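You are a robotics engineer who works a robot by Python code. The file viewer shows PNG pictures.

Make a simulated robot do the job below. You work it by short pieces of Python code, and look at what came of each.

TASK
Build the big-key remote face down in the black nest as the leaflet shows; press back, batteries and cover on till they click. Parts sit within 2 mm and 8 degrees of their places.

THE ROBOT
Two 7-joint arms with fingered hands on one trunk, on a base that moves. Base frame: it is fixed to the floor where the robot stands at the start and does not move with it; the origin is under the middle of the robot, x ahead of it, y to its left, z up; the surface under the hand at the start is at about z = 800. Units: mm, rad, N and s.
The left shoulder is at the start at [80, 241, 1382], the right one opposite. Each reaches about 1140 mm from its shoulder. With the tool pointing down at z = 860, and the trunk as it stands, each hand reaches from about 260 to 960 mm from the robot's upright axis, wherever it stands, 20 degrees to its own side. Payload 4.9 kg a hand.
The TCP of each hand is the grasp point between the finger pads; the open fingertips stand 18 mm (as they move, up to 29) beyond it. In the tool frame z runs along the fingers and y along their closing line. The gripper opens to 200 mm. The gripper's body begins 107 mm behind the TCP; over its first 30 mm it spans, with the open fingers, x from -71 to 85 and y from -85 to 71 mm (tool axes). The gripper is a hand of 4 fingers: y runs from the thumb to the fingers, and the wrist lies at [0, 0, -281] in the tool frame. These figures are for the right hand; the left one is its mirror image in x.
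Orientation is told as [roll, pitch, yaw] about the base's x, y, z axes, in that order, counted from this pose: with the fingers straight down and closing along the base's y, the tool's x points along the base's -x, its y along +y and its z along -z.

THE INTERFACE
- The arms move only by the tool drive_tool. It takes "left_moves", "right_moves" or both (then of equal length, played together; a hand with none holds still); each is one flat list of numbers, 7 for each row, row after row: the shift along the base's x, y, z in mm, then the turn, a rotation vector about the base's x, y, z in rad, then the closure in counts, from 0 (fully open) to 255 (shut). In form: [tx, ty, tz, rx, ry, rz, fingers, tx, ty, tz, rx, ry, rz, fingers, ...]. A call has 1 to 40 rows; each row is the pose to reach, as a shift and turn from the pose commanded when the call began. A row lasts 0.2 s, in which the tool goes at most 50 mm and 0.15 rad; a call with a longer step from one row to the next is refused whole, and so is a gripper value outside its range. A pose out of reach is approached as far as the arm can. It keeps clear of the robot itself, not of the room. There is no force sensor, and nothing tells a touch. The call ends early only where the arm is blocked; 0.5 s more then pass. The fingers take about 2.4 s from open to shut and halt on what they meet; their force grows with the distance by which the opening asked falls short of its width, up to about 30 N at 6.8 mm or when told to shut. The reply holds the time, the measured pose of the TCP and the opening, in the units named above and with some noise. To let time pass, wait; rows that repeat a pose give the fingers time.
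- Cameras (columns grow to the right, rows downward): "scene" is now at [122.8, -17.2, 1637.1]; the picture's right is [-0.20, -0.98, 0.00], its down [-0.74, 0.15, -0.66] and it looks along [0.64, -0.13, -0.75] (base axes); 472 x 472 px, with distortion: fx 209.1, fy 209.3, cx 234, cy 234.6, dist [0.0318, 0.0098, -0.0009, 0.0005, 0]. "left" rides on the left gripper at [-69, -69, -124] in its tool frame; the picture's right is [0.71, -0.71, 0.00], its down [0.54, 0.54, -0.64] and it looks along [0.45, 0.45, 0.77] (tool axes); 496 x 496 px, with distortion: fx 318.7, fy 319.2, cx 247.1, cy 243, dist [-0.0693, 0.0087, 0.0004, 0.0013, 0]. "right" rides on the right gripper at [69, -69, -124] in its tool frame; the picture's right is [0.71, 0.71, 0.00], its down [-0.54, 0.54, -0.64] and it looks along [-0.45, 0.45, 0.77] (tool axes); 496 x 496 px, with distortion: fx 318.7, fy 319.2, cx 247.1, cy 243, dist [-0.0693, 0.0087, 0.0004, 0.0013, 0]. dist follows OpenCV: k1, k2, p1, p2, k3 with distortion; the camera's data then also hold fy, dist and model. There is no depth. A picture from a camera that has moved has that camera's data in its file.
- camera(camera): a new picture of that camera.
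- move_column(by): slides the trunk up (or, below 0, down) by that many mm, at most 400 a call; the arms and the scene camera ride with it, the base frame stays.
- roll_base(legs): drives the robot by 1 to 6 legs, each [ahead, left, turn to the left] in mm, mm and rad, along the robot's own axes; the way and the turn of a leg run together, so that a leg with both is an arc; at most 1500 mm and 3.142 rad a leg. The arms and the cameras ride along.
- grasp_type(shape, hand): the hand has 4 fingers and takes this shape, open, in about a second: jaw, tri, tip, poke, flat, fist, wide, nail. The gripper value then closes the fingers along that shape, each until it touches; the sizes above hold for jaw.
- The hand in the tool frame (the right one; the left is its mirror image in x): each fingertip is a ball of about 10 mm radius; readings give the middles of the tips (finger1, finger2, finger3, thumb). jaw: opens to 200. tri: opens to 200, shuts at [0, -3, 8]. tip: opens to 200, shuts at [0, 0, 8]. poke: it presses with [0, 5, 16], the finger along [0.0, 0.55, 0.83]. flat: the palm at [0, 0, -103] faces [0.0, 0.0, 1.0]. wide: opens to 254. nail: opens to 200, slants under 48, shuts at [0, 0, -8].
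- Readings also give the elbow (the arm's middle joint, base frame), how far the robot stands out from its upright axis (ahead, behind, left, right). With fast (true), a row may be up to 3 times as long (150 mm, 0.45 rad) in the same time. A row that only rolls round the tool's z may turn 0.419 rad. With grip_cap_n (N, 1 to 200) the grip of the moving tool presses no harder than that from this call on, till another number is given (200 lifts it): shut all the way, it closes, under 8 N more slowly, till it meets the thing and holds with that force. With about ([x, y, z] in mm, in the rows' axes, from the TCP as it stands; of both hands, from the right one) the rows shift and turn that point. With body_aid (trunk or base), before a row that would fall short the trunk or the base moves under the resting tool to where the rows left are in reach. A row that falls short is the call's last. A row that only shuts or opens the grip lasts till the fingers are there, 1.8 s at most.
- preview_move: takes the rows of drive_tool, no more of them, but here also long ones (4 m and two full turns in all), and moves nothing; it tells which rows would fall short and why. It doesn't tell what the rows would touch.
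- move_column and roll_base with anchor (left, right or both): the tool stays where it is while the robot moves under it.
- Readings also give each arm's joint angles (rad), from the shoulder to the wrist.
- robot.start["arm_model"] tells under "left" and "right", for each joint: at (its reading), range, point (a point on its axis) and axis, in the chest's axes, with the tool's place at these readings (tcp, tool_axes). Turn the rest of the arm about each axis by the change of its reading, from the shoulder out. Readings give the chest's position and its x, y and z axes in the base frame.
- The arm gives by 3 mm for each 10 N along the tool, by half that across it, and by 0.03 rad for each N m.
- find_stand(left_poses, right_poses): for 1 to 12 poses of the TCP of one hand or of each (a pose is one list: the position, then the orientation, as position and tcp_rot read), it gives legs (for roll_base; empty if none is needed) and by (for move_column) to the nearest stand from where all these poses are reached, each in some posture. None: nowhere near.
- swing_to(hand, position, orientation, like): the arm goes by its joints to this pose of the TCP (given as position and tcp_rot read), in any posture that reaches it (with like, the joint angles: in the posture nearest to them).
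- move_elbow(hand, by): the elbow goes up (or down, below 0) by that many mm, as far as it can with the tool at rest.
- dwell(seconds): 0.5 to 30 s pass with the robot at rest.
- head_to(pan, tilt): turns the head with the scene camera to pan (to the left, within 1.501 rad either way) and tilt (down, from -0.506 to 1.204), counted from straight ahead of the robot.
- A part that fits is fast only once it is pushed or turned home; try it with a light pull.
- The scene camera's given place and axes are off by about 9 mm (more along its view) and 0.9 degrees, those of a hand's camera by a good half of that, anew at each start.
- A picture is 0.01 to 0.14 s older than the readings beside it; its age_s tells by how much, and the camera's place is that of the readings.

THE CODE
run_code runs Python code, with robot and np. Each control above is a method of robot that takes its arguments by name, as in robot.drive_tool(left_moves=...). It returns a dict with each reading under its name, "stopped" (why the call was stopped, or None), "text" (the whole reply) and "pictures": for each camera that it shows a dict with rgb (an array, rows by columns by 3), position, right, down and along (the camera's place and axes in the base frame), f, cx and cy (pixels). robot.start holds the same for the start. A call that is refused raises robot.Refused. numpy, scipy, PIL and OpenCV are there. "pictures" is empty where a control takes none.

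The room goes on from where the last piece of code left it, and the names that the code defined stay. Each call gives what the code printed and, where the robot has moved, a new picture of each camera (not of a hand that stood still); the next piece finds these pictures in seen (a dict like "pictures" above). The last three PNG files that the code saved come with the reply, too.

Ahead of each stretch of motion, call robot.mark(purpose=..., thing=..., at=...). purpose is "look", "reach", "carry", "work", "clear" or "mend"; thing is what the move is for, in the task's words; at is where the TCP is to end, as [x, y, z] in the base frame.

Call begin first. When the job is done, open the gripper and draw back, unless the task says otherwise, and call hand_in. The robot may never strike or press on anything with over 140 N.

Request:
begin()

```text
The code runs in /workdir/runs/start0.
clock: 0.0
left_position: [612.2, 290.1, 1090.5]
left_tcp_rot: [0.001, 0.002, 0.0]
left_gripper_width: 200.0
left_shape: jaw
left_fingertips: [[-109.7, -0.2, 8.4], [0.3, 110.1, 7.8], [109.8, -0.2, 8.4], [0.1, -110.0, 8.6]]
left_joint angles: [0.979, 1.14, -1.26, 2.019, 1.279, -2.014, 2.475]
left_elbow: [342.0, 562.0, 1207.7]
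right_position: [711.8, -269.2, 1089.7]
right_tcp_rot: [0.0, 0.001, 0.001]
right_gripper_width: 200.0
right_shape: jaw
right_fingertips: [[109.1, 0.4, 7.7], [-0.2, 109.4, 8.2], [-108.9, -0.4, 8.1], [0.0, -110.0, 7.7]]
right_joint angles: [0.771, 1.14, -1.145, 1.717, 1.159, -2.016, -0.817]
right_elbow: [403.0, -500.6, 1210.5]
trunk travel left (down, up): [-400.0, 440.0]
robot x, y, heading: [-2.3, -1.0, -0.0]
stands out: [831.0, 300.0, 653.0, 596.0]
chest position: [6.5, -0.1, 1381.6]
chest axes: [[1.0, 0.0, -0.0048], [0.0, 1.0, -0.0002], [0.0048, 0.0002, 1.0]]
head pan, tilt: [-0.204, 0.848]
at 0 s; pictures: scene, right, left
```

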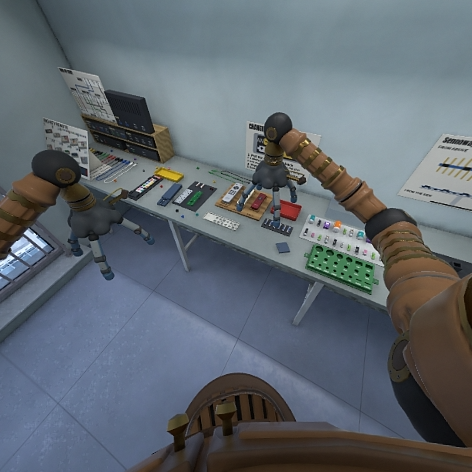

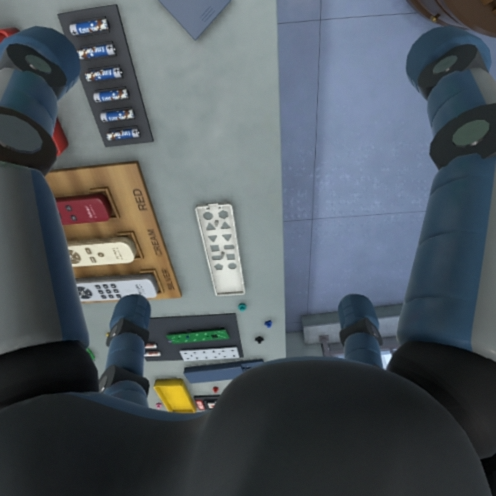

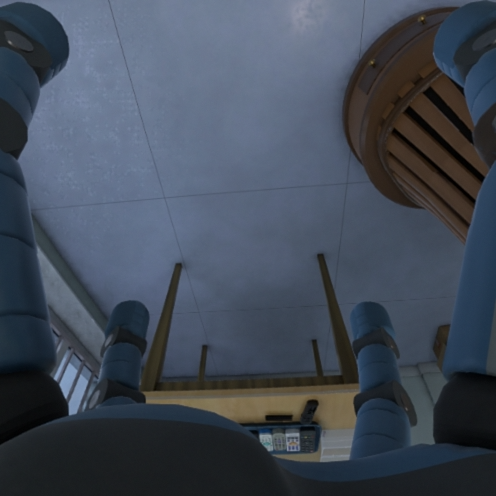

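```python
import numpy as np, cv2
from PIL import Image
print(robot.start.keys())
for k,v in robot.start['pictures'].items():
    print(k,{a:b for a,b in v.items() if a!='rgb'})
def up(rgb,box=None,s=4,name='a.png'):
    im=Image.fromarray(np.asarray(rgb).astype(np.uint8))
    if box: im=im.crop(box)
    im=im.resize((int(im.width*s),int(im.height*s)),Image.LANCZOS); im.save(name); return im
P=robot.start['pictures']
up(P['scene']['rgb'],(30,50,400,310),4,'a.png')
up(P['right']['rgb'],None,2.5,'b.png')
print(robot.start['arm_model'])
```

```text
dict_keys(['stopped', 'text', 'clock', 'left_position', 'left_tcp_rot', 'left_gripper_width', 'left_shape', 'left_fingertips', 'left_joint angles', 'left_elbow', 'right_position', 'right_tcp_rot', 'right_gripper_width', 'right_shape', 'right_fingertips', 'right_joint angles', 'right_elbow', 'trunk travel left (down, up)', 'robot x, y, heading', 'stands out', 'chest position', 'chest axes', 'head pan, tilt', 'pictures', 'arm_model'])
scene {'position': array([ 122.8,  -17.2, 1637.1]), 'right': array([-0.2027, -0.9792,  0.0012]), 'down': array([-0.7381,  0.152 , -0.6573]), 'along': array([ 0.6435, -0.1341, -0.7536]), 'f': 209.1, 'cx': 234.0, 'cy': 234.6, 'fy': 209.3, 'dist': array([ 0.0318,  0.0098, -0.0009,  0.0005,  0.    ]), 'model': 'radial', 'age_s': 0.034}
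right {'position': array([ 642.6, -337.9, 1213.4]), 'right': array([-0.7065,  0.7077,  0.0016]), 'down': array([0.5434, 0.541 , 0.642 ]), 'along': array([ 0.4535,  0.4544, -0.7668]), 'f': 318.7, 'cx': 247.1, 'cy': 243.0, 'fy': 319.2, 'dist': array([-0.0693,  0.0087,  0.0004,  0.0013,  0.    ]), 'model': 'radial', 'age_s': 0.02}
left {'position': array([ 683.8,  219.9, 1212.9]), 'right': array([-0.7081, -0.7061,  0.0015]), 'down': array([-0.5397,  0.5427,  0.6436]), 'along': array([-0.4553,  0.4549, -0.7654]), 'f': 318.7, 'cx': 247.1, 'cy': 243.0, 'fy': 319.2, 'dist': array([-0.0693,  0.0087,  0.0004,  0.0013,  0.    ]), 'model': 'radial', 'age_s': 0.03}
{'left': {'at': [0.97896, 1.14005, -1.26048, 2.019, 1.27968, -2.01411, 2.47523], 'range': [[-1.8675, 1.8675], [-1.15192, 2.16421], [-2.56563, 2.56563], [0.03491, 2.56563], [-2.86234, 2.86234], [-2.00713, 2.00713], [-3.00197, 3.00197]], 'point': [[72.8, 240.7, 110.9], [73.4, 240.7, 0.5], [141.7, 341.9, -55.1], [336.6, 560.4, -173.3], [444.2, 487.0, -126.5], [599.9, 287.7, -4.8], [600.5, 287.7, -74.8]], 'axis': [[-0.0048, -0.0002, 1.0], [0.8299, -0.5579, 0.0039], [-0.5089, -0.7542, 0.4149], [0.0358, -0.5001, -0.8652], [-0.5546, 0.7103, -0.4335], [-0.7861, -0.6181, -0.0069], [-0.0086, -0.0003, 1.0]], 'slides': [False, False, False, False, False, False, False], 'tcp': [602.3, 287.8, -285.5], 'tool_axes': [[-1.0, 0.0, -0.0086], [0.0, 1.0, 0.0003], [0.0086, 0.0003, -1.0]]}, 'right': {'at': [0.77178, 1.13935, -1.14424, 1.71705, 1.15803, -2.01568, -0.81612], 'range': [[-1.8675, 1.8675], [-1.15192, 2.16421], [-2.56563, 2.56563], [0.03491, 2.56563], [-2.86234, 2.86234], [-2.00713, 2.00713], [-3.00197, 3.00197]], 'point': [[72.8, -241.2, 110.8], [73.4, -241.2, 0.5], [161.0, -326.2, -55.2], [396.8, -502.4, -169.5], [514.5, -443.5, -126.6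], [698.0, -269.9, -4.2], [698.6, -269.9, -74.2]], 'axis': [[0.0048, 0.0002, -1.0], [-0.6973, -0.7167, -0.0035], [0.6531, -0.6334, -0.4151], [-0.0196, -0.5621, 0.8268], [0.6538, 0.6184, 0.436], [0.685, -0.7285, 0.0061], [0.0087, -0.0002, -1.0]], 'slides': [False, False, False, False, False, False, False], 'tcp': [700.4, -269.9, -284.9], 'tool_axes': [[-1.0, 0.0, -0.0087], [0.0, 1.0, -0.0002], [0.0087, -0.0002, -1.0]]}}
at 0 s; pictures: a.png, b.png
```

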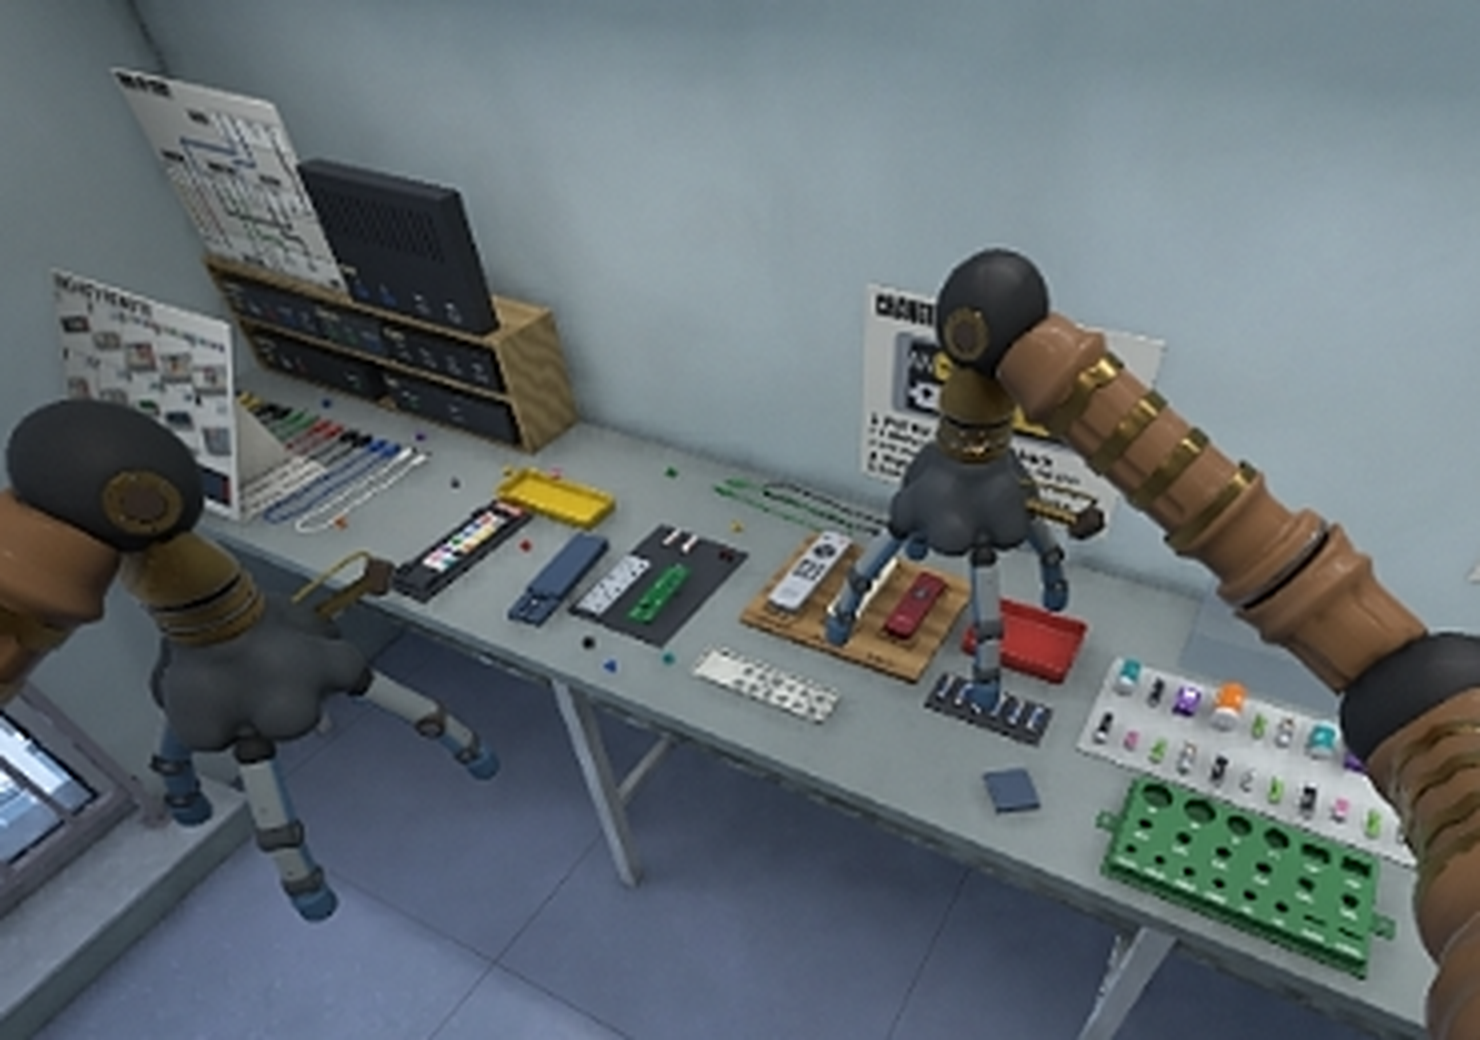

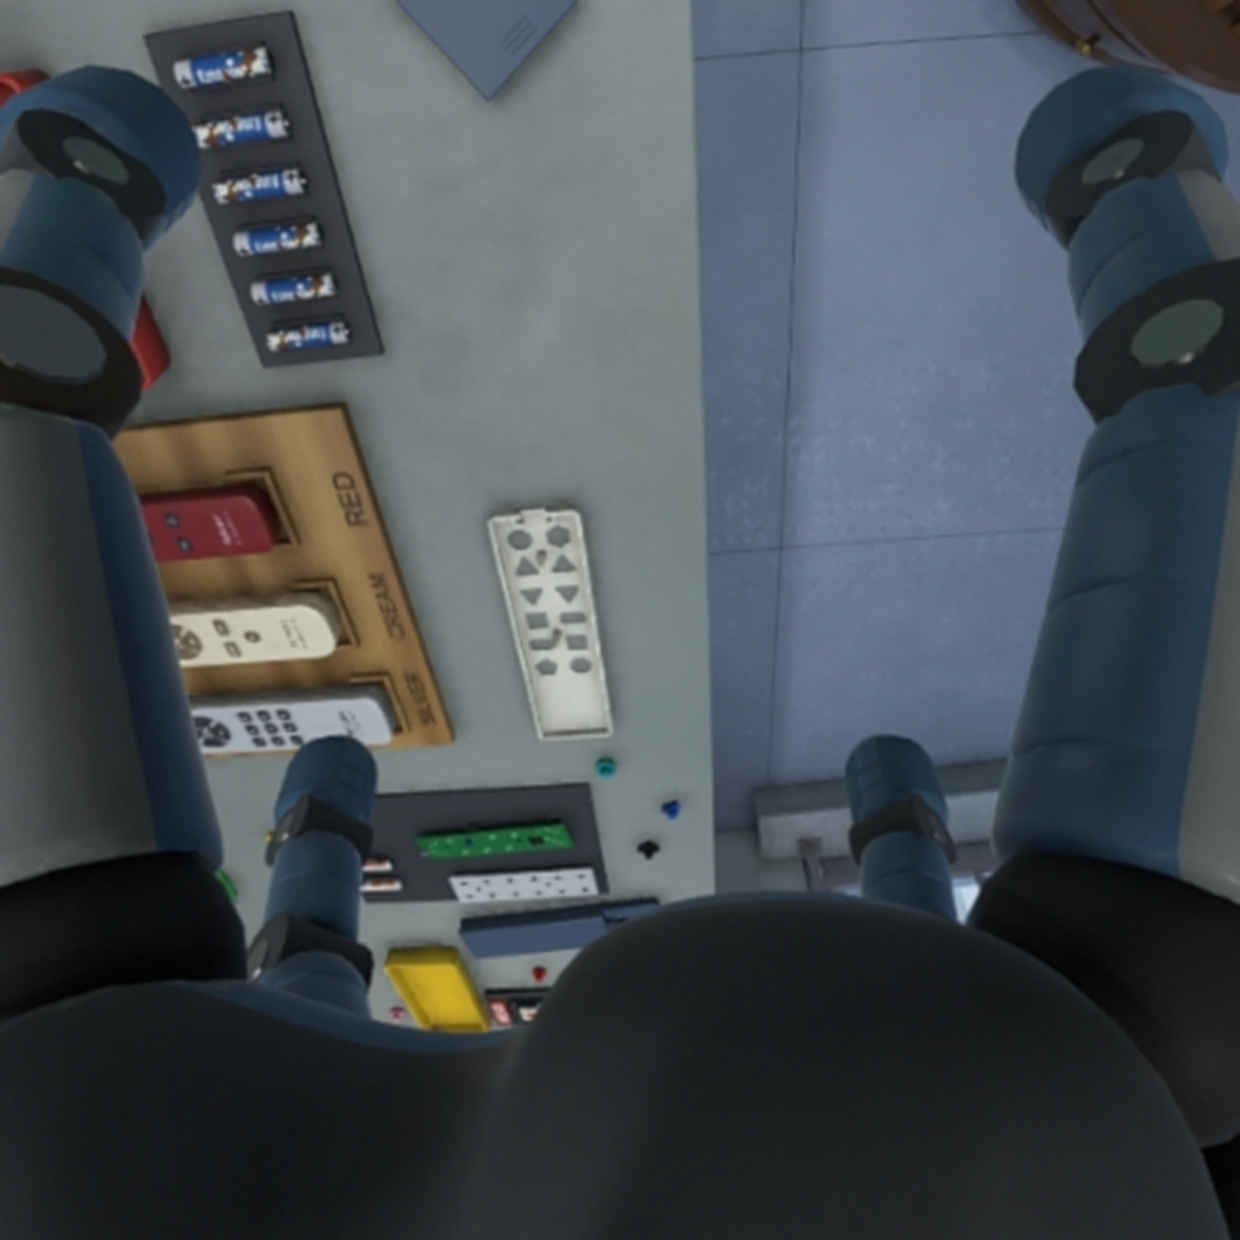

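```python
def Kd(p):
    return np.array([[p['f'],0,p['cx']],[0,p['fy'],p['cy']],[0,0,1.]]),np.array(p['dist'],float)
def Rc(p): return np.array([p['right'],p['down'],p['along']],float).T
def ray(p,u,v):
    K,d=Kd(p)
    n=cv2.undistortPointsIter(np.array([[[u,v]]],float),K,d,None,None,(3,50,1e-9))[0,0]
    r=Rc(p)@np.array([n[0],n[1],1.]); return r/np.linalg.norm(r)
def onz(p,u,v,z=800):
    r=ray(p,u,v); o=np.array(p['position']); return o+r*(z-o[2])/r[2]
def proj(p,X):
    X=np.atleast_2d(np.array(X,float)); K,d=Kd(p)
    Xc=(X-np.array(p['position']))@Rc(p)
    return cv2.projectPoints(Xc,np.zeros(3),np.zeros(3),K,d)[0][:,0]
np.set_printoptions(precision=2,suppress=True,linewidth=160)
S=P['scene']
def s4(x,y,z=800): return onz(S,30+x/4-.375,50+y/4-.375,z)
for n,xy in dict(edge1=(400,605),edge2=(700,742),edge3=(1400,1020),nest0=(405,590),nest1=(520,508),back0=(525,615),back1=(590,540),mat=(612,585),board=(660,592),bat=(680,540),dk=(727,555),front=(768,685),cover=(1012,790),batts=(988,708),leafl=(238,520),ytray=(555,497),wall=(600,425),wall2=(1200,590),leg=(632,885)).items():
    print(n,s4(*xy))
print(s4(632,885,0),s4(1085,1040,0))
for n,xy in dict(e1=(692,0),e2=(714,880),f0=(535,515),f1=(573,735),cov=(490,98)).items():
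    print(n,onz(P['right'],xy[0]/2.5,xy[1]/2.5))
up(S['rgb'],(35,105,235,235),7,'a.png')
up(P['left']['rgb'],(130,350,400,496),5,'b.png')
```

```text
edge1 [1233.28  403.25  800.  ]
edge2 [865.35 -13.   800.  ]
edge3 [ 350.35 -666.87  800.  ]
nest0 [1269.22  399.76  800.  ]
nest1 [1463.22  231.18  800.  ]
back0 [1172.95  217.76  800.  ]
back1 [1346.45  115.85  800.  ]
mat [1219.89   85.67  800.  ]
board [1187.71   13.14  800.  ]
bat [1317.26  -30.84  800.  ]
dk [1261.07 -102.22  800.  ]
front [ 951.99 -118.66  800.  ]
cover [ 706.14 -389.21  800.  ]
batts [ 847.18 -406.96  800.  ]
leafl [1511.67  687.31  800.  ]
ytray [1486.08  171.98  800.  ]
wall [1721.43   84.91  800.  ]
wall2 [1020.32 -812.57  800.  ]
leg [663.75  87.94 800.  ]
[1180.72  188.42    0.  ] [ 647.47 -665.15   -0.  ]
e1 [ 627.66 -307.82  800.  ]
e2 [1062.92  212.86  800.  ]
f0 [ 870.5  -181.74  800.  ]
f1 [1003.81  -25.94  800.  ]
cov [ 716.46 -344.77  800.  ]
at 0 s; pictures: a.png, b.png
```

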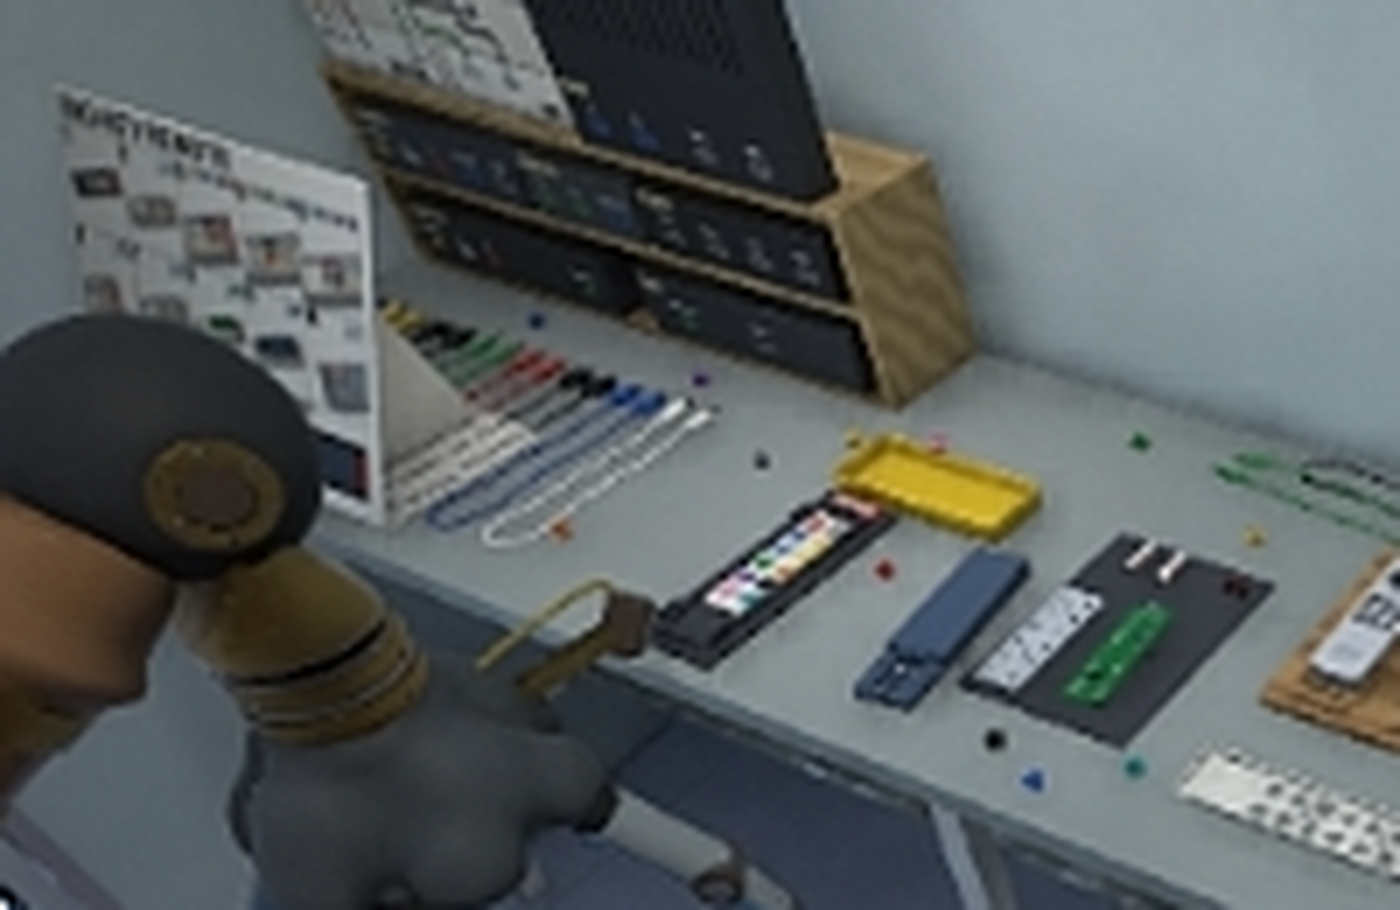

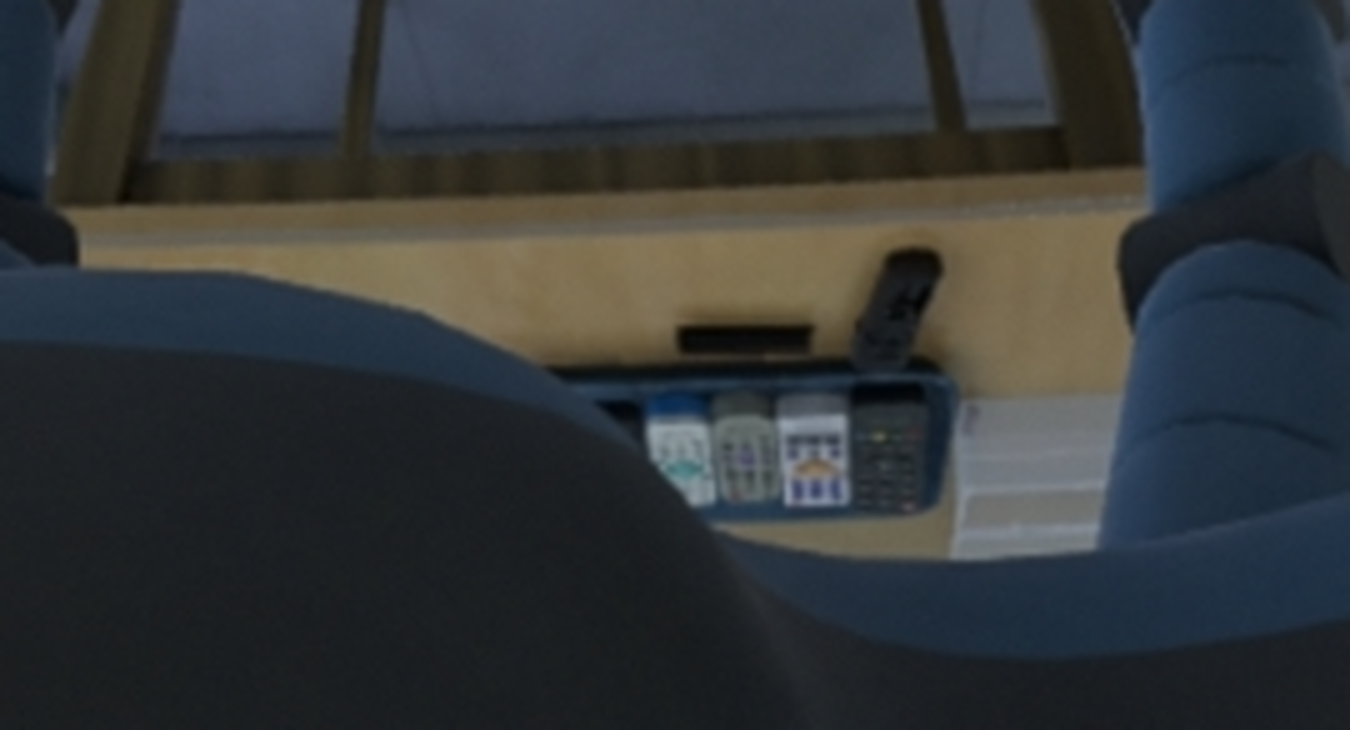

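```python
H0=np.radians(-39.9)
def setH(h):
    global H0,RB
    H0=h; RB=np.array([[np.cos(h),-np.sin(h),0],[np.sin(h),np.cos(h),0],[0,0,1.]])
setH(H0)
def toB(X): return np.array(X,float)@RB
def toW(X): return np.array(X,float)@RB.T
def onplane(p,u,v,X0,n):
    r=ray(p,u,v); o=np.array(p['position']); return o+r*((np.array(X0)-o)@n)/(r@n)
def s7(x,y,z=800): return toB(onz(S,35+x/7-.43,105+y/7-.43,z))
for n,xy in dict(orange=(560,530),gray=(762,462),purple=(700,380),blue2=(537,321),yel2=(853,441),pink=(938,445),red=(884,570),green=(1139,442),yel=(1255,538),black=(995,740),blue=(1033,780),teal=(1134,768),leaf=(380,525),shelf0=(895,405),shelf1=(975,350),nest0=(680,648),nest1=(870,505),win=(1237,588)).items():
    print(n,s7(*xy,805))
X0=toW(s7(380,525))
for xy in [(365,185),(55,88)]:
    for tt in (0,):
        print(toB(onplane(S,35+xy[0]/7,105+xy[1]/7,X0,RB[:,1])), toB(onplane(S,35+xy[0]/7,105+xy[1]/7,X0,RB@np.array([np.cos(.2),0,-np.sin(.2)]))))
L=P['left']
for xy in [(178,265),(320,255),(205,347),(314,340),(30,215),(100,320)]:
    print(toB(onz(L,*xy,0)))
for xy in [(0,340),(90,258),(187,270),(297,325)]:
    print('floor',toB(onz(S,*xy,0)))
print(toB(robot.start['left_position']))
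```

```text
orange [ 790.84 1340.16  805.  ]
gray [ 971.38 1258.95  805.  ]
purple [1057.92 1429.48  805.  ]
blue2 [1062.   1677.89  805.  ]
yel2 [1045.71 1206.03  805.  ]
pink [1082.17 1125.21  805.  ]
red [ 890.42 1030.78  805.  ]
green [1186.71  947.45  805.  ]
yel [1100.52  752.78  805.  ]
black [752.67 792.31 805.  ]
blue [729.08 734.98 805.  ]
teal [779.86 670.88 805.  ]
leaf [ 714.73 1490.41  805.  ]
shelf0 [1120.85 1214.96  805.  ]
shelf1 [1253.31 1214.15  805.  ]
nest0 [ 715.96 1109.96  805.  ]
nest1 [ 965.69 1113.53  805.  ]
win [1025.43  725.94  805.  ]
[ 865.07 1498.97 1055.99] [ 783.01 1344.17 1118.75]
[ 691.68 1498.97 1182.69] [ 781.81 1719.29 1112.85]
[-750.24 1075.99    0.  ]
[-747.05  330.84    0.  ]
[-1541.61  1073.25     0.  ]
[-1525.59   324.8      0.  ]
[-363.04 1715.9     0.  ]
[-1185.1   1692.12     0.  ]
floor [-257.47 1708.11    0.  ]
floor [ 473.52 1783.52    0.  ]
floor [789.67 912.36   0.  ]
floor [ 795.73 -102.11    0.  ]
[ 283.57  615.25 1090.5 ]
at 0 s; pictures: none, as the robot has not moved
```

```python
b=s7(382,525,800)
for z in (1000,1030,1060,1090,1120):
    tr=s7(367,183,z); tl=s7(53,87,z); e=(tl-tr); w=np.linalg.norm(e)
    print(z,tr,tl,w,(tr-b)@e/w,np.linalg.norm(tr-b))
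```

```text
1000 [ 945.09 1647.13 1000.  ] [ 931.01 2088.62 1000.  ] 441.7177107904415 142.4708726121863 336.7555271980425
1030 [ 905.55 1572.66 1030.  ] [ 892.13 1993.36 1030.  ] 420.9179441545704 69.29652551720157 305.3717609850795
1060 [ 866.   1498.19 1060.  ] [ 853.24 1898.1  1060.  ] 400.11817751870007 -3.8778215777841445 298.5296422477862
1090 [ 826.45 1423.71 1090.  ] [ 814.36 1802.84 1090.  ] 379.3184108828292 -77.05216867276917 317.8181709386991
1120 [ 786.9  1349.24 1120.  ] [ 775.47 1707.58 1120.  ] 358.5186442469584 -150.22651576775465 359.0504697696623
at 0 s; pictures: none, as the robot has not moved
```

```python
tgt=toW([330,1000,0])[:2]-np.array([-2.3,-1.0]); th=H0
M=np.array([[np.sin(th)/th,-(1-np.cos(th))/th],[(1-np.cos(th))/th,np.sin(th)/th]])
al=np.linalg.solve(M,tgt); print(al)
robot.mark(purpose="reach",thing="the parts of the big-key remote on the bench",at=[float(x) for x in toW([1042,731,1090])])
r=robot.roll_base(legs=[[float(al[0]),float(al[1]),float(th)]])
print(r['text'])
```

```text
[666.61 846.11]
clock: 5.7
left_position: [1554.4, 381.6, 1090.2]
left_tcp_rot: [0.0, 0.002, -0.693]
left_gripper_width: 200.0
left_shape: jaw
left_fingertips: [[-109.7, -0.2, 8.4], [0.3, 110.1, 7.8], [109.8, -0.2, 8.4], [0.1, -110.0, 8.6]]
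left_joint angles: [0.979, 1.14, -1.26, 2.019, 1.281, -2.014, 2.475]
left_elbow: [1519.7, 763.8, 1207.2]
right_position: [1273.4, -110.6, 1090.3]
right_tcp_rot: [0.001, 0.002, -0.694]
right_gripper_width: 200.0
right_shape: jaw
right_fingertips: [[109.1, 0.4, 7.7], [-0.2, 109.4, 8.2], [-108.9, -0.4, 8.1], [0.0, -110.0, 7.7]]
right_joint angles: [0.771, 1.14, -1.143, 1.717, 1.159, -2.018, -0.815]
right_elbow: [888.7, -92.4, 1211.9]
trunk travel left (down, up): [-400.0, 440.0]
robot x, y, heading: [899.5, 551.0, -0.691]
stands out: [830.0, 300.0, 653.0, 596.0]
chest position: [903.5, 547.7, 1382.2]
chest axes: [[0.7695, -0.6387, -0.0045], [0.6387, 0.7695, 0.0002], [0.0034, -0.0031, 1.0]]
head pan, tilt: [-0.204, 0.848]
cut short: leg 1
at 6 s; pictures: scene, right, left
```

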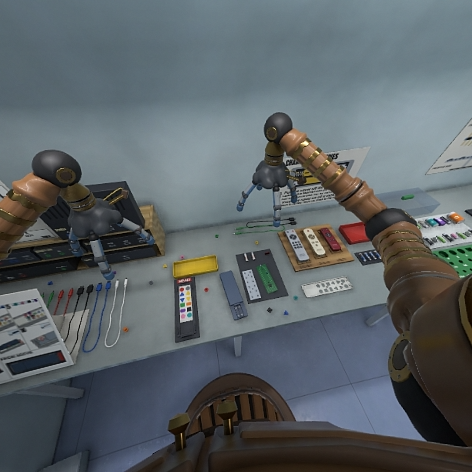

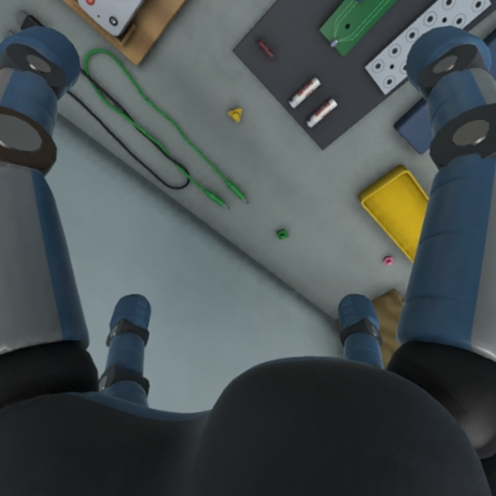

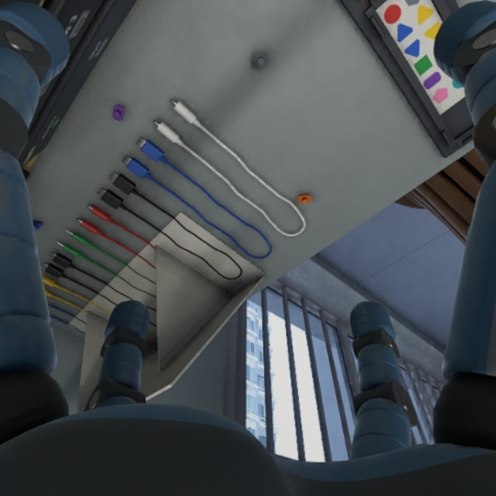

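```python
print(r['stopped'],[k for k in r])
print(toB([899.5,551,0]))
P1=dict(seen)
up(P1['scene']['rgb'],(0,200,380,400),4,'a.png')
up(P1['right']['rgb'],(180,0,496,300),4,'b.png')
up(P1['left']['rgb'],(0,0,496,300),3,'c.png')
```

```text
None ['stopped', 'text', 'clock', 'left_position', 'left_tcp_rot', 'left_gripper_width', 'left_shape', 'left_fingertips', 'left_joint angles', 'left_elbow', 'right_position', 'right_tcp_rot', 'right_gripper_width', 'right_shape', 'right_fingertips', 'right_joint angles', 'right_elbow', 'trunk travel left (down, up)', 'robot x, y, heading', 'stands out', 'chest position', 'chest axes', 'head pan, tilt', 'cut short', 'pictures']
[336.63 999.69   0.  ]
at 6 s; pictures: a.png, b.png, c.png
```

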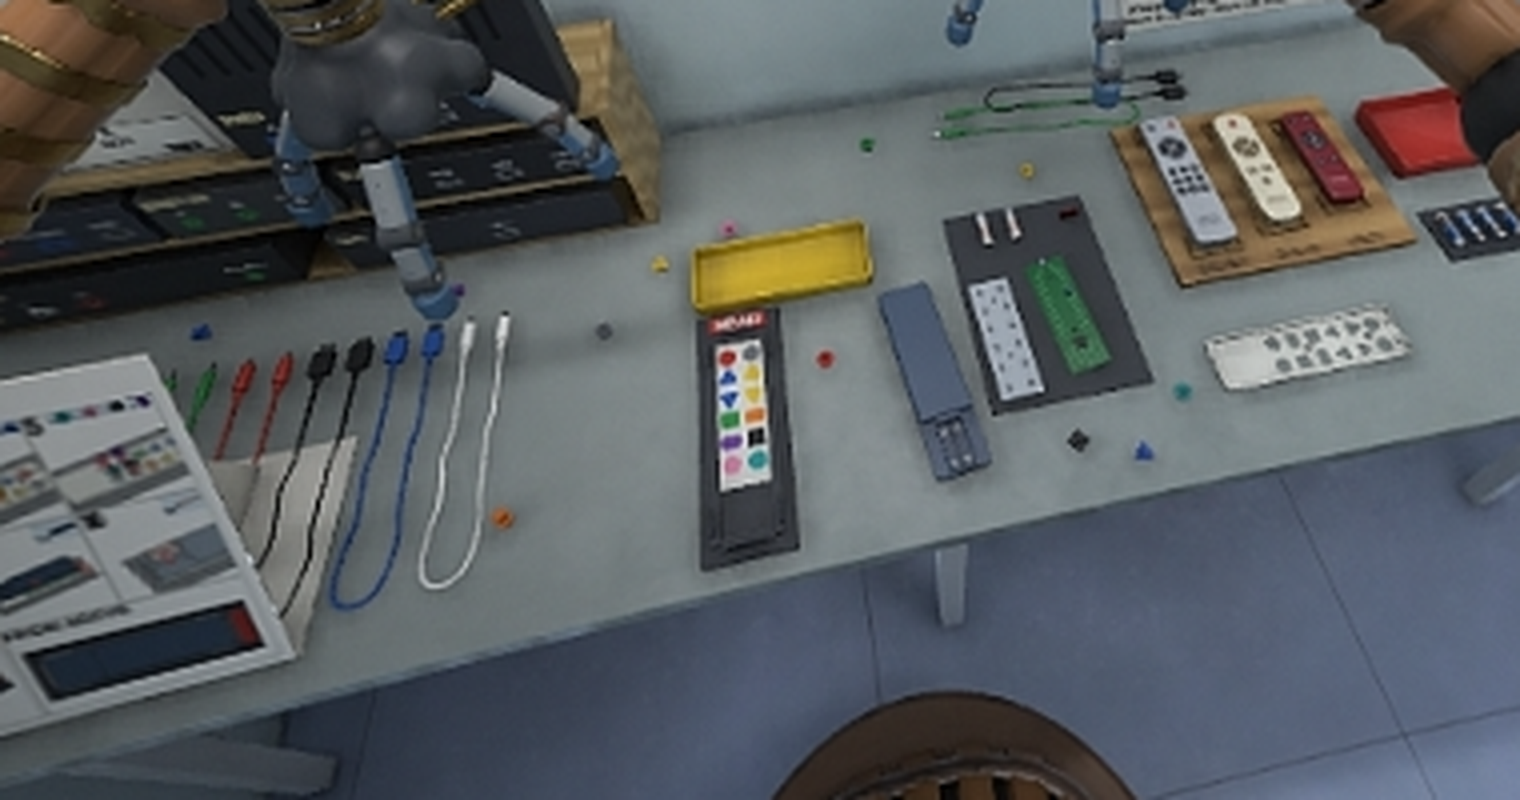

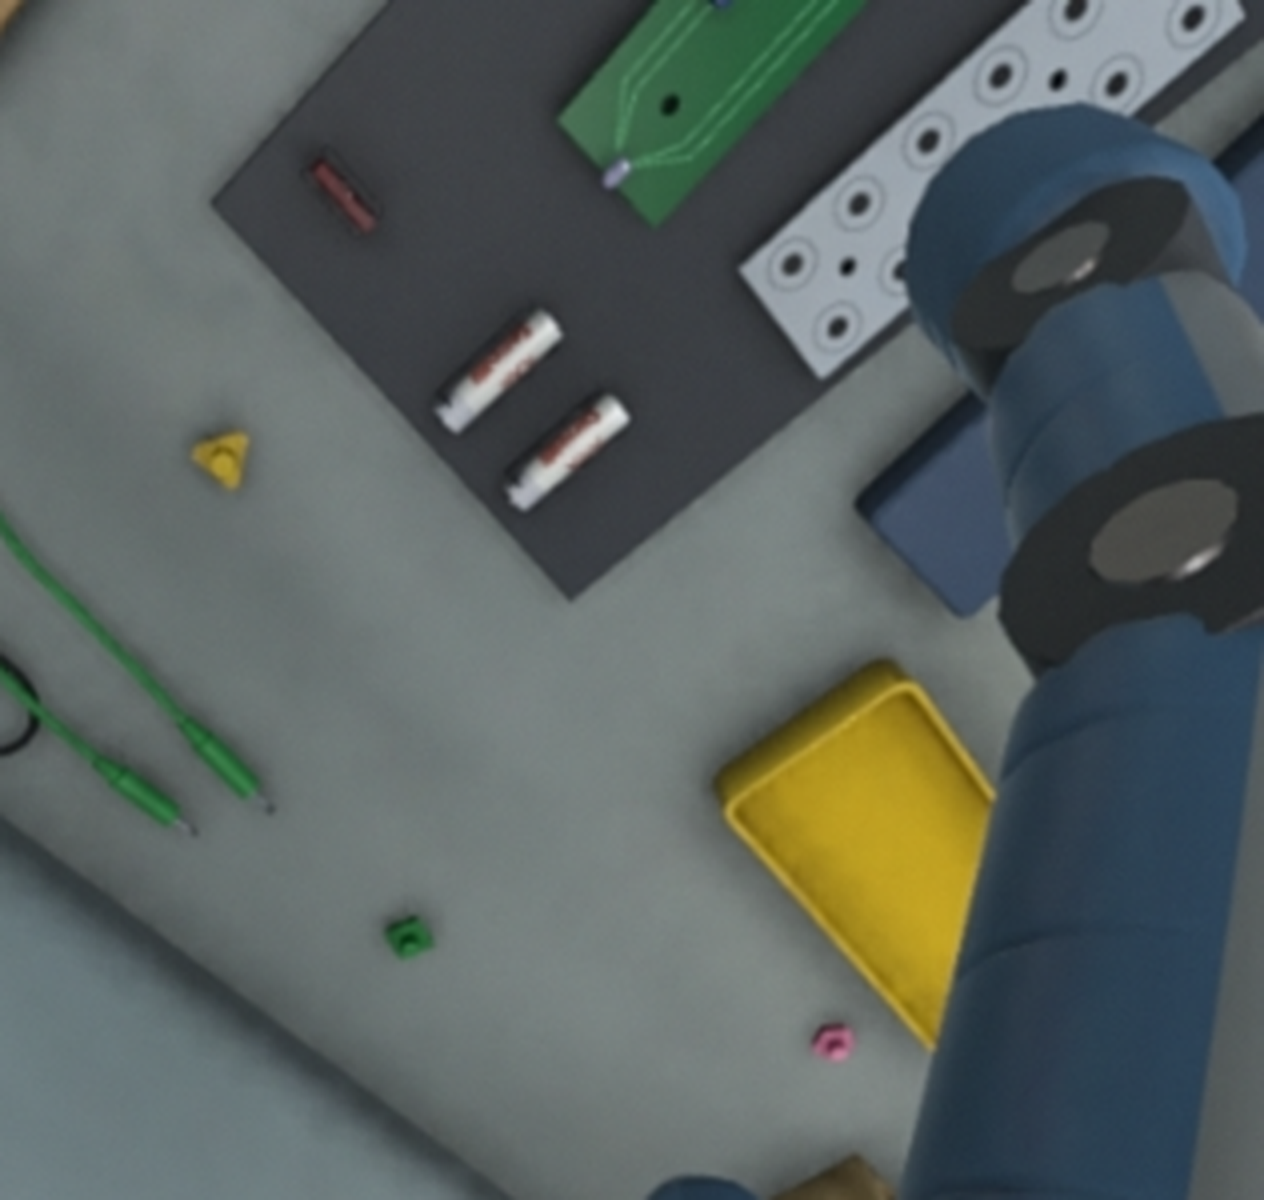

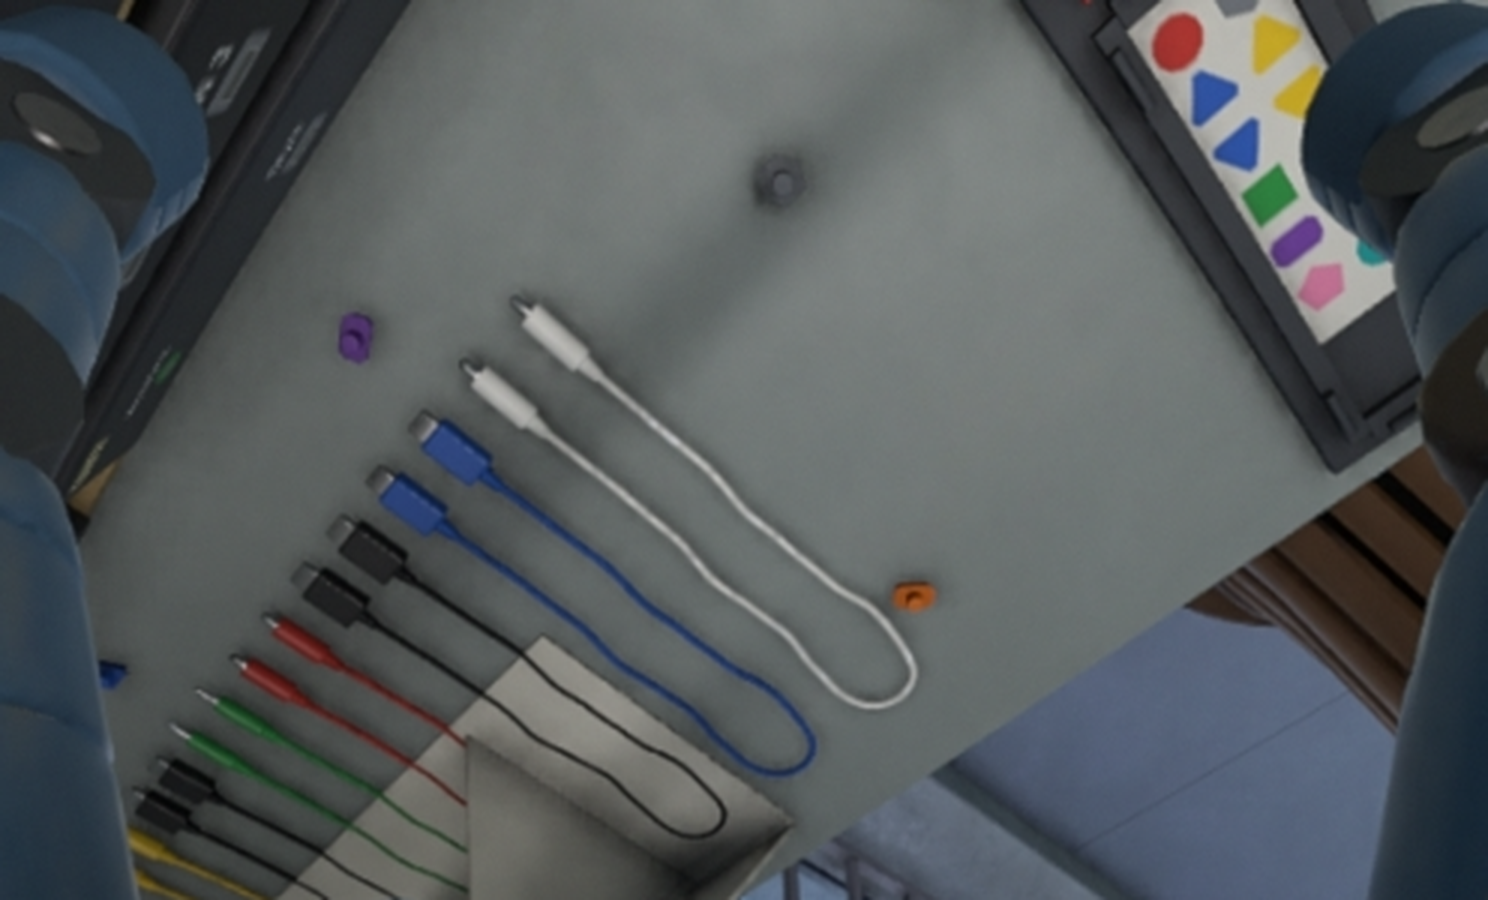

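```python
print(r['cut short'])
for xy in [(313,257),(405,322)]:
    print(toB(onz(P1['left'],*xy,0)))
robot.mark(purpose="look",thing="the leaflet",at=[float(x) for x in r['left_position']])
r=robot.head_to(pan=0.35,tilt=0.9)
S2=r['pictures']['scene'] if 'scene' in r['pictures'] else robot.camera(camera='scene')['pictures']['scene']
up(S2['rgb'],(20,130,260,330),6,'a.png')
```

```text
leg 1
[ -12.86 1765.08    0.  ]
[-891.69 1687.66    0.  ]
at 7 s; pictures: scene, a.png
```

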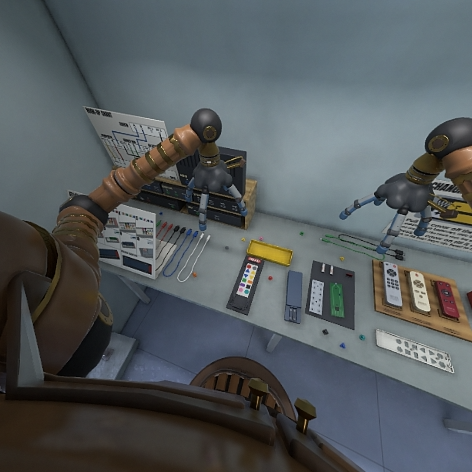

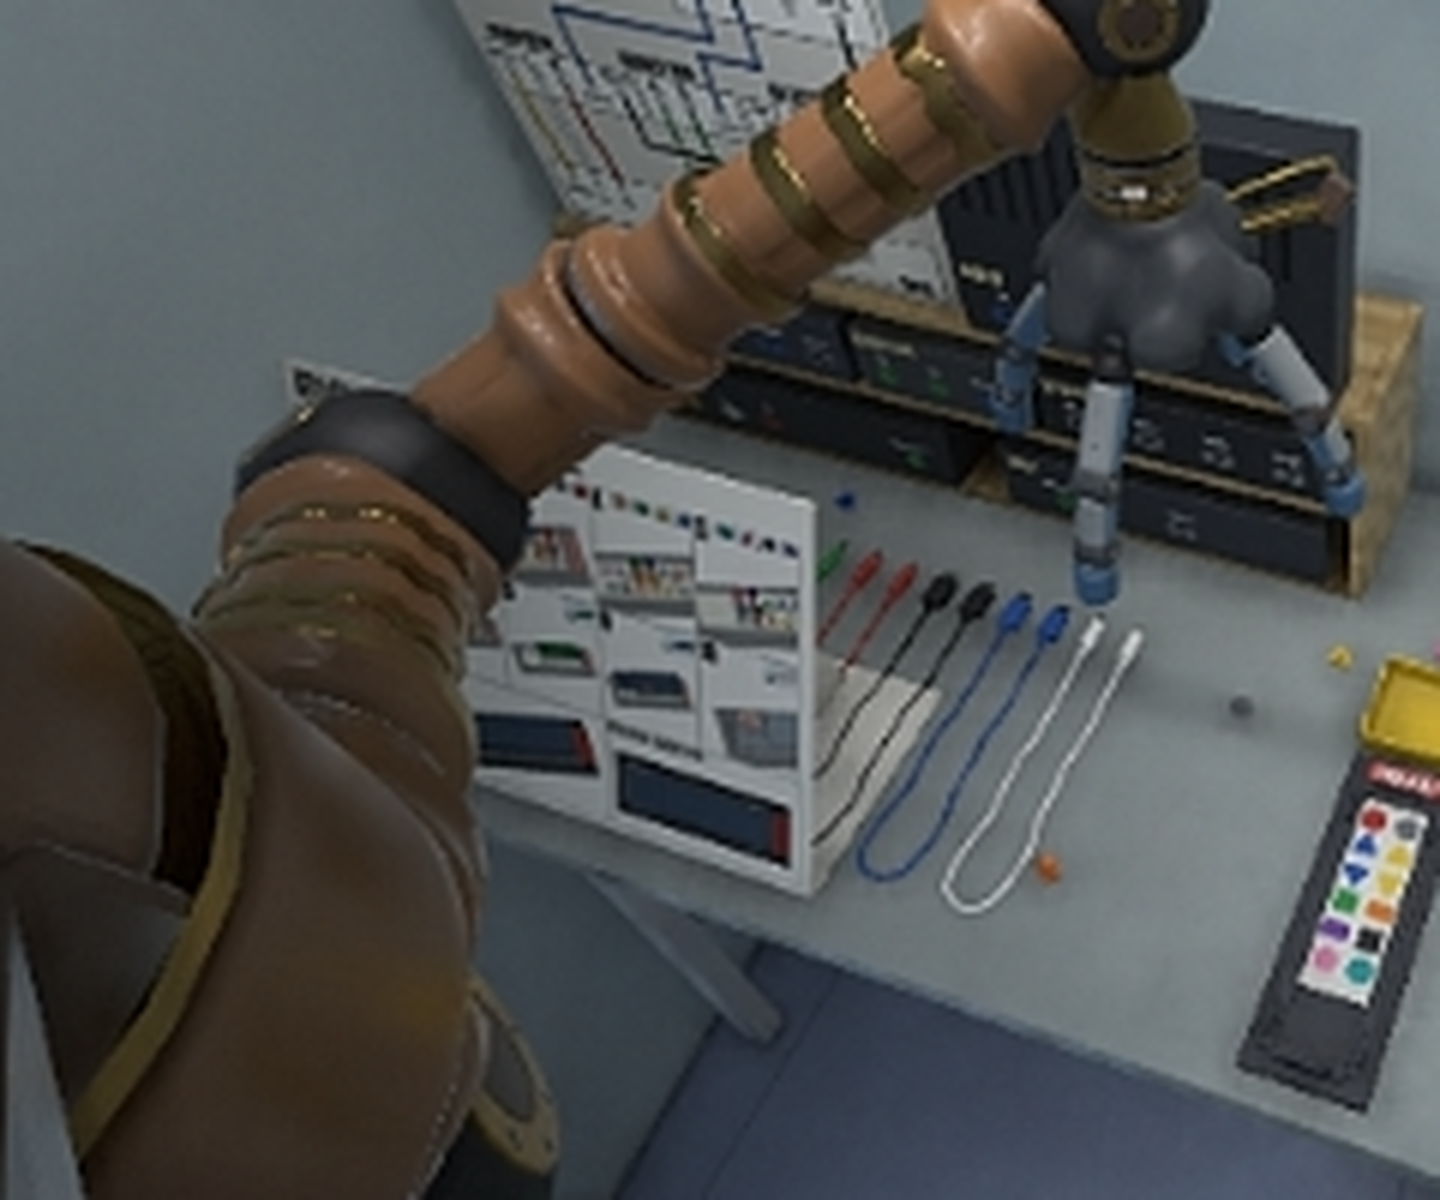

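```python
def tri(obs):
    A=np.zeros((3,3));b=np.zeros(3)
    for p,u,v in obs:
        d=ray(p,u,v);M=np.eye(3)-np.outer(d,d);A+=M;b+=M@np.array(p['position'])
    X=np.linalg.solve(A,b)
    return X,[float(np.linalg.norm(np.cross(X-p['position'],ray(p,u,v)))) for p,u,v in obs]
def q(x,y,x0,y0,s): return (x0+(x+.5)/s-.5,y0+(y+.5)/s-.5)
for xy in [(615,1198),(758,945)]:
    print('wall',toB(onz(S2,*q(*xy,20,130,6),0)))
for a,b in [((367,183),(815,502)),((53,87),(285,358)),((382,525),(808,893)),((537,321),(846,498))]:
    X,e=tri([(S,*q(*a,35,105,7)),(S2,*q(*b,20,130,6))]);print(toB(X),e)
S1=P1['scene']
for n,xy in dict(orange=(503,517),gray=(604,331),purple=(460,291),blue2=(201,332),yel2=(660,264),pink=(729,229),red=(825,359),green=(867,145),yel=(1026,171),black=(1078,440),blue=(1144,451),teal=(1183,391),shelf0=(655,222),shelf1=(0,332),e0=(0,765),e1=(1500,415)).items():
    print(n,toB(onz(S1,*q(*xy,0,200,4),805)))
```

```text
wall [ 557.34 1934.81    0.  ]
wall [ 888.  1966.8    0. ]
[ 867.11 1498.91 1059.87] [0.6969682224229936, 0.6969682224232521]
[ 861.44 1914.3  1054.96] [1.4842348022702636, 1.4842348022704828]
[ 719.79 1497.41  799.93] [0.43738988296323933, 0.43738988296338743]
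[1069.65 1688.76  799.65] [1.14479960010553, 1.1447996001059324]
orange [ 791.12 1329.67  805.  ]
gray [ 970.18 1250.38  805.  ]
purple [1054.8  1410.65  805.  ]
blue2 [1058.14 1666.12  805.  ]
yel2 [1045.96 1192.2   805.  ]
pink [1079.99 1111.93  805.  ]
red [ 888.22 1017.52  805.  ]
green [1179.41  929.63  805.  ]
yel [1095.61  736.74  805.  ]
black [750.87 778.61 805.  ]
blue [727.71 717.88 805.  ]
teal [778.85 655.58 805.  ]
shelf0 [1108.31 1199.03  805.  ]
shelf1 [1101.71 1860.11  805.  ]
e0 [ 689.79 1666.93  805.  ]
e1 [695.19 353.7  805.  ]
at 7 s; pictures: none, as the robot has not moved
```

```python
from scipy.spatial.transform import Rotation as Rot, Slerp
from scipy.interpolate import CubicSpline, PchipInterpolator
D0=np.diag([-1.,1,-1])
def rpy2B(rpy): return RB.T@Rot.from_euler('xyz',rpy).as_matrix()@D0   # tool axes in bench frame
def B2rpy(R): return Rot.from_matrix(RB@R@D0).as_euler('xyz')
def Rz(d): return Rot.from_euler('z',d,degrees=True).as_matrix()
def Ry(d): return Rot.from_euler('y',d,degrees=True).as_matrix()
def Rx(d): return Rot.from_euler('x',d,degrees=True).as_matrix()
def ori(yaw,tilt=0,tdir=0):
    # fingers lean towards bench direction tdir (deg) by tilt (deg)
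    return Rz(tdir)@Ry(-tilt)@Rz(-tdir)@Rz(yaw)@D0
def meas(r,h): return toB(r[h+'_position']),rpy2B(r[h+'_tcp_rot'])
CMD={h:[*meas(r,h),0.] for h in ('left','right')}
LAST=r
def yawof(R):
    return np.degrees(np.arctan2(-R[0,1],R[1,1]))
def plan(h,wps,v=40.,w=0.13,n=None,ease=True):
    # wps: list of (pos,R,grip) in bench frame; smooth path through them
    p0,R0,g0=CMD[h]
    Ps=[np.array(p0,float)];Rs=[R0];Gs=[g0]
    for p,R,g in wps:
        Ps.append(Ps[-1] if p is None else np.array(p,float));Rs.append(Rs[-1] if R is None else R);Gs.append(Gs[-1] if g is None else g)
    Ps=np.array(Ps);rr=Rot.from_matrix(np.array(Rs))
    d=[max(np.linalg.norm(Ps[i+1]-Ps[i])/v,(rr[i+1]*rr[i].inv()).magnitude()/w,0.05) for i in range(len(Ps)-1)]
    s=np.r_[0,np.cumsum(d)];T=s[-1]
    f=PchipInterpolator(s,Ps);sl=Slerp(s,rr)
    N=n or max(1,int(np.ceil(T+(1.5 if ease and T>1.5 else 0))))
    while True:
        k=np.ones(N)
        if ease and N>3: k[0]=.45;k[1]=.85;k[-1]=.35;k[-2]=.75
        u=np.minimum(np.cumsum(k)/k.sum()*T,T)
        pp=f(u);RR=sl(u);gg=np.interp(u,s,Gs)
        allp=np.vstack([p0,pp]);allr=Rot.concatenate([rr[0],RR])
        if np.linalg.norm(np.diff(allp,axis=0),axis=1).max()<49 and (allr[1:]*allr[:-1].inv()).magnitude().max()<.147: break
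        N+=1
    return [(pp[i],RR[i].as_matrix(),gg[i]) for i in range(N)]
def rows(h,path):
    p0,R0,_=CMD[h];out=[]
    for p,R,g in path:
        out+=list(toW(np.array(p)-p0))+list(toW(Rot.from_matrix(R@R0.T).as_rotvec()))+[float(np.clip(g,0,255))]
    return [float(x) for x in out]
def brief(r,hs=('left','right')):
    for h in hs:
        p,R=meas(r,h);e=np.degrees(Rot.from_matrix(R@CMD[h][1].T).as_rotvec())
        print(h,'pos',p,'err',p-CMD[h][0],'rerr',e,'yaw %.1f'%yawof(R),'w',r[h+'_gripper_width'],'q',np.array(r[h+'_joint angles']),'elb',toB(r[h+'_elbow']).round())
    ex={k:r[k] for k in r if k not in robot.start}
    print('t',r['clock'],'stopped',r['stopped'],ex)
def run(left=None,right=None,quiet=False,**kw):
    global LAST
    ps={h:list(p) for h,p in (('left',left),('right',right)) if p}
    N=max(len(p) for p in ps.values())
    for h in ps: ps[h]+= [ps[h][-1]]*(N-len(ps[h]))
    for i in range(0,N,40):
        r=robot.drive_tool(**{h+'_moves':rows(h,ps[h][i:i+40]) for h in ps},**kw)
        for h in ps:
            e=ps[h][i:i+40][-1];CMD[h]=[np.array(e[0],float),e[1],float(e[2])]
        LAST=r
        if r['stopped']: print('STOPPED',r['text']);break
    if not quiet: brief(r,list(ps))
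    return r
def prev(left=None,right=None):
    ps={h:p for h,p in (('left',left),('right',right)) if p}
    for h in ps:
        p=ps[h]
        if len(p)>40: p=p[::-1][::2][::-1]
        print(h,robot.preview_move(**{h+'_moves':rows(h,p)})['text'])
def mark(purpose,thing,at): robot.mark(purpose=purpose,thing=thing,at=[float(x) for x in toW(at)])
print(CMD)
pl=plan('left',[((720,1400,1135),ori(-60,10),0),((675,1690,1095),ori(-135,20),0)])
print(len(pl));prev(left=pl)
c=robot.camera(camera='left');print(c.keys(),c['text'])
```

```text
{'left': [array([ 947.32, 1289.5 , 1089.7 ]), array([[-1., -0., -0.],
       [-0.,  1., -0.],
       [ 0.,  0., -1.]]), 0.0], 'right': [array([1047.69,  732.49, 1090.4 ]), array([[-1., -0., -0.],
       [-0.,  1.,  0.],
       [ 0.,  0., -1.]]), 0.0]}
20
left left hand would fall short: row 7, 8, 9, 10, 11, 12, 13, 14, 15, 16, 17, 18, 19, 20 (row 7: joint 4 at its end (1 is at the shoulder); short by 10.0 mm and 0.052 rad; another posture of the arm reaches the last pose; with body_aid the robot looks for a place from which the rows are in reach)
left fingertips at the last pose, as now bent (base frame): [[1498.0, 850.0, 1062.0], [1610.0, 756.0, 1115.0], [1710.0, 875.0, 1115.0], [1597.0, 969.0, 1062.0]]
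dict_keys(['stopped', 'text', 'taken', 'pictures']) taken
at 7 s; pictures: scene
```

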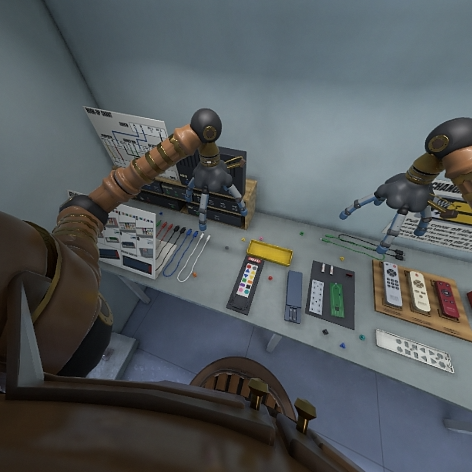

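```python
for mid,end in [(((850,1480,1130),ori(-55,3)),((680,1700,1095),ori(-135,20))),(((830,1500,1120),ori(-60,3)),((700,1700,1100),ori(-135,18)))]:
    pl=plan('left',[(*mid,0),(*end,0)])
    print(len(pl));prev(left=pl)
```

```text
20
left left hand would fall short: row 16, 17, 18, 19, 20 (row 16: joint 1, 6 at its end (1 is at the shoulder); short by 17.0 mm and 0.087 rad; another posture of the arm reaches the last pose; with body_aid the robot looks for a place from which the rows are in reach)
left fingertips at the last pose, as now bent (base frame): [[1508.0, 854.0, 1062.0], [1620.0, 760.0, 1115.0], [1720.0, 880.0, 1115.0], [1608.0, 974.0, 1062.0]]
20
left left hand would fall short: row 16, 17, 18, 19, 20 (row 16: joint 1, 6 at its end (1 is at the shoulder); short by 6.0 mm and 0.035 rad; another posture of the arm reaches the last pose; with body_aid the robot looks for a place from which the rows are in reach)
left fingertips at the last pose, as now bent (base frame): [[1522.0, 842.0, 1070.0], [1636.0, 747.0, 1118.0], [1736.0, 867.0, 1118.0], [1622.0, 962.0, 1070.0]]
at 7 s; pictures: scene
```

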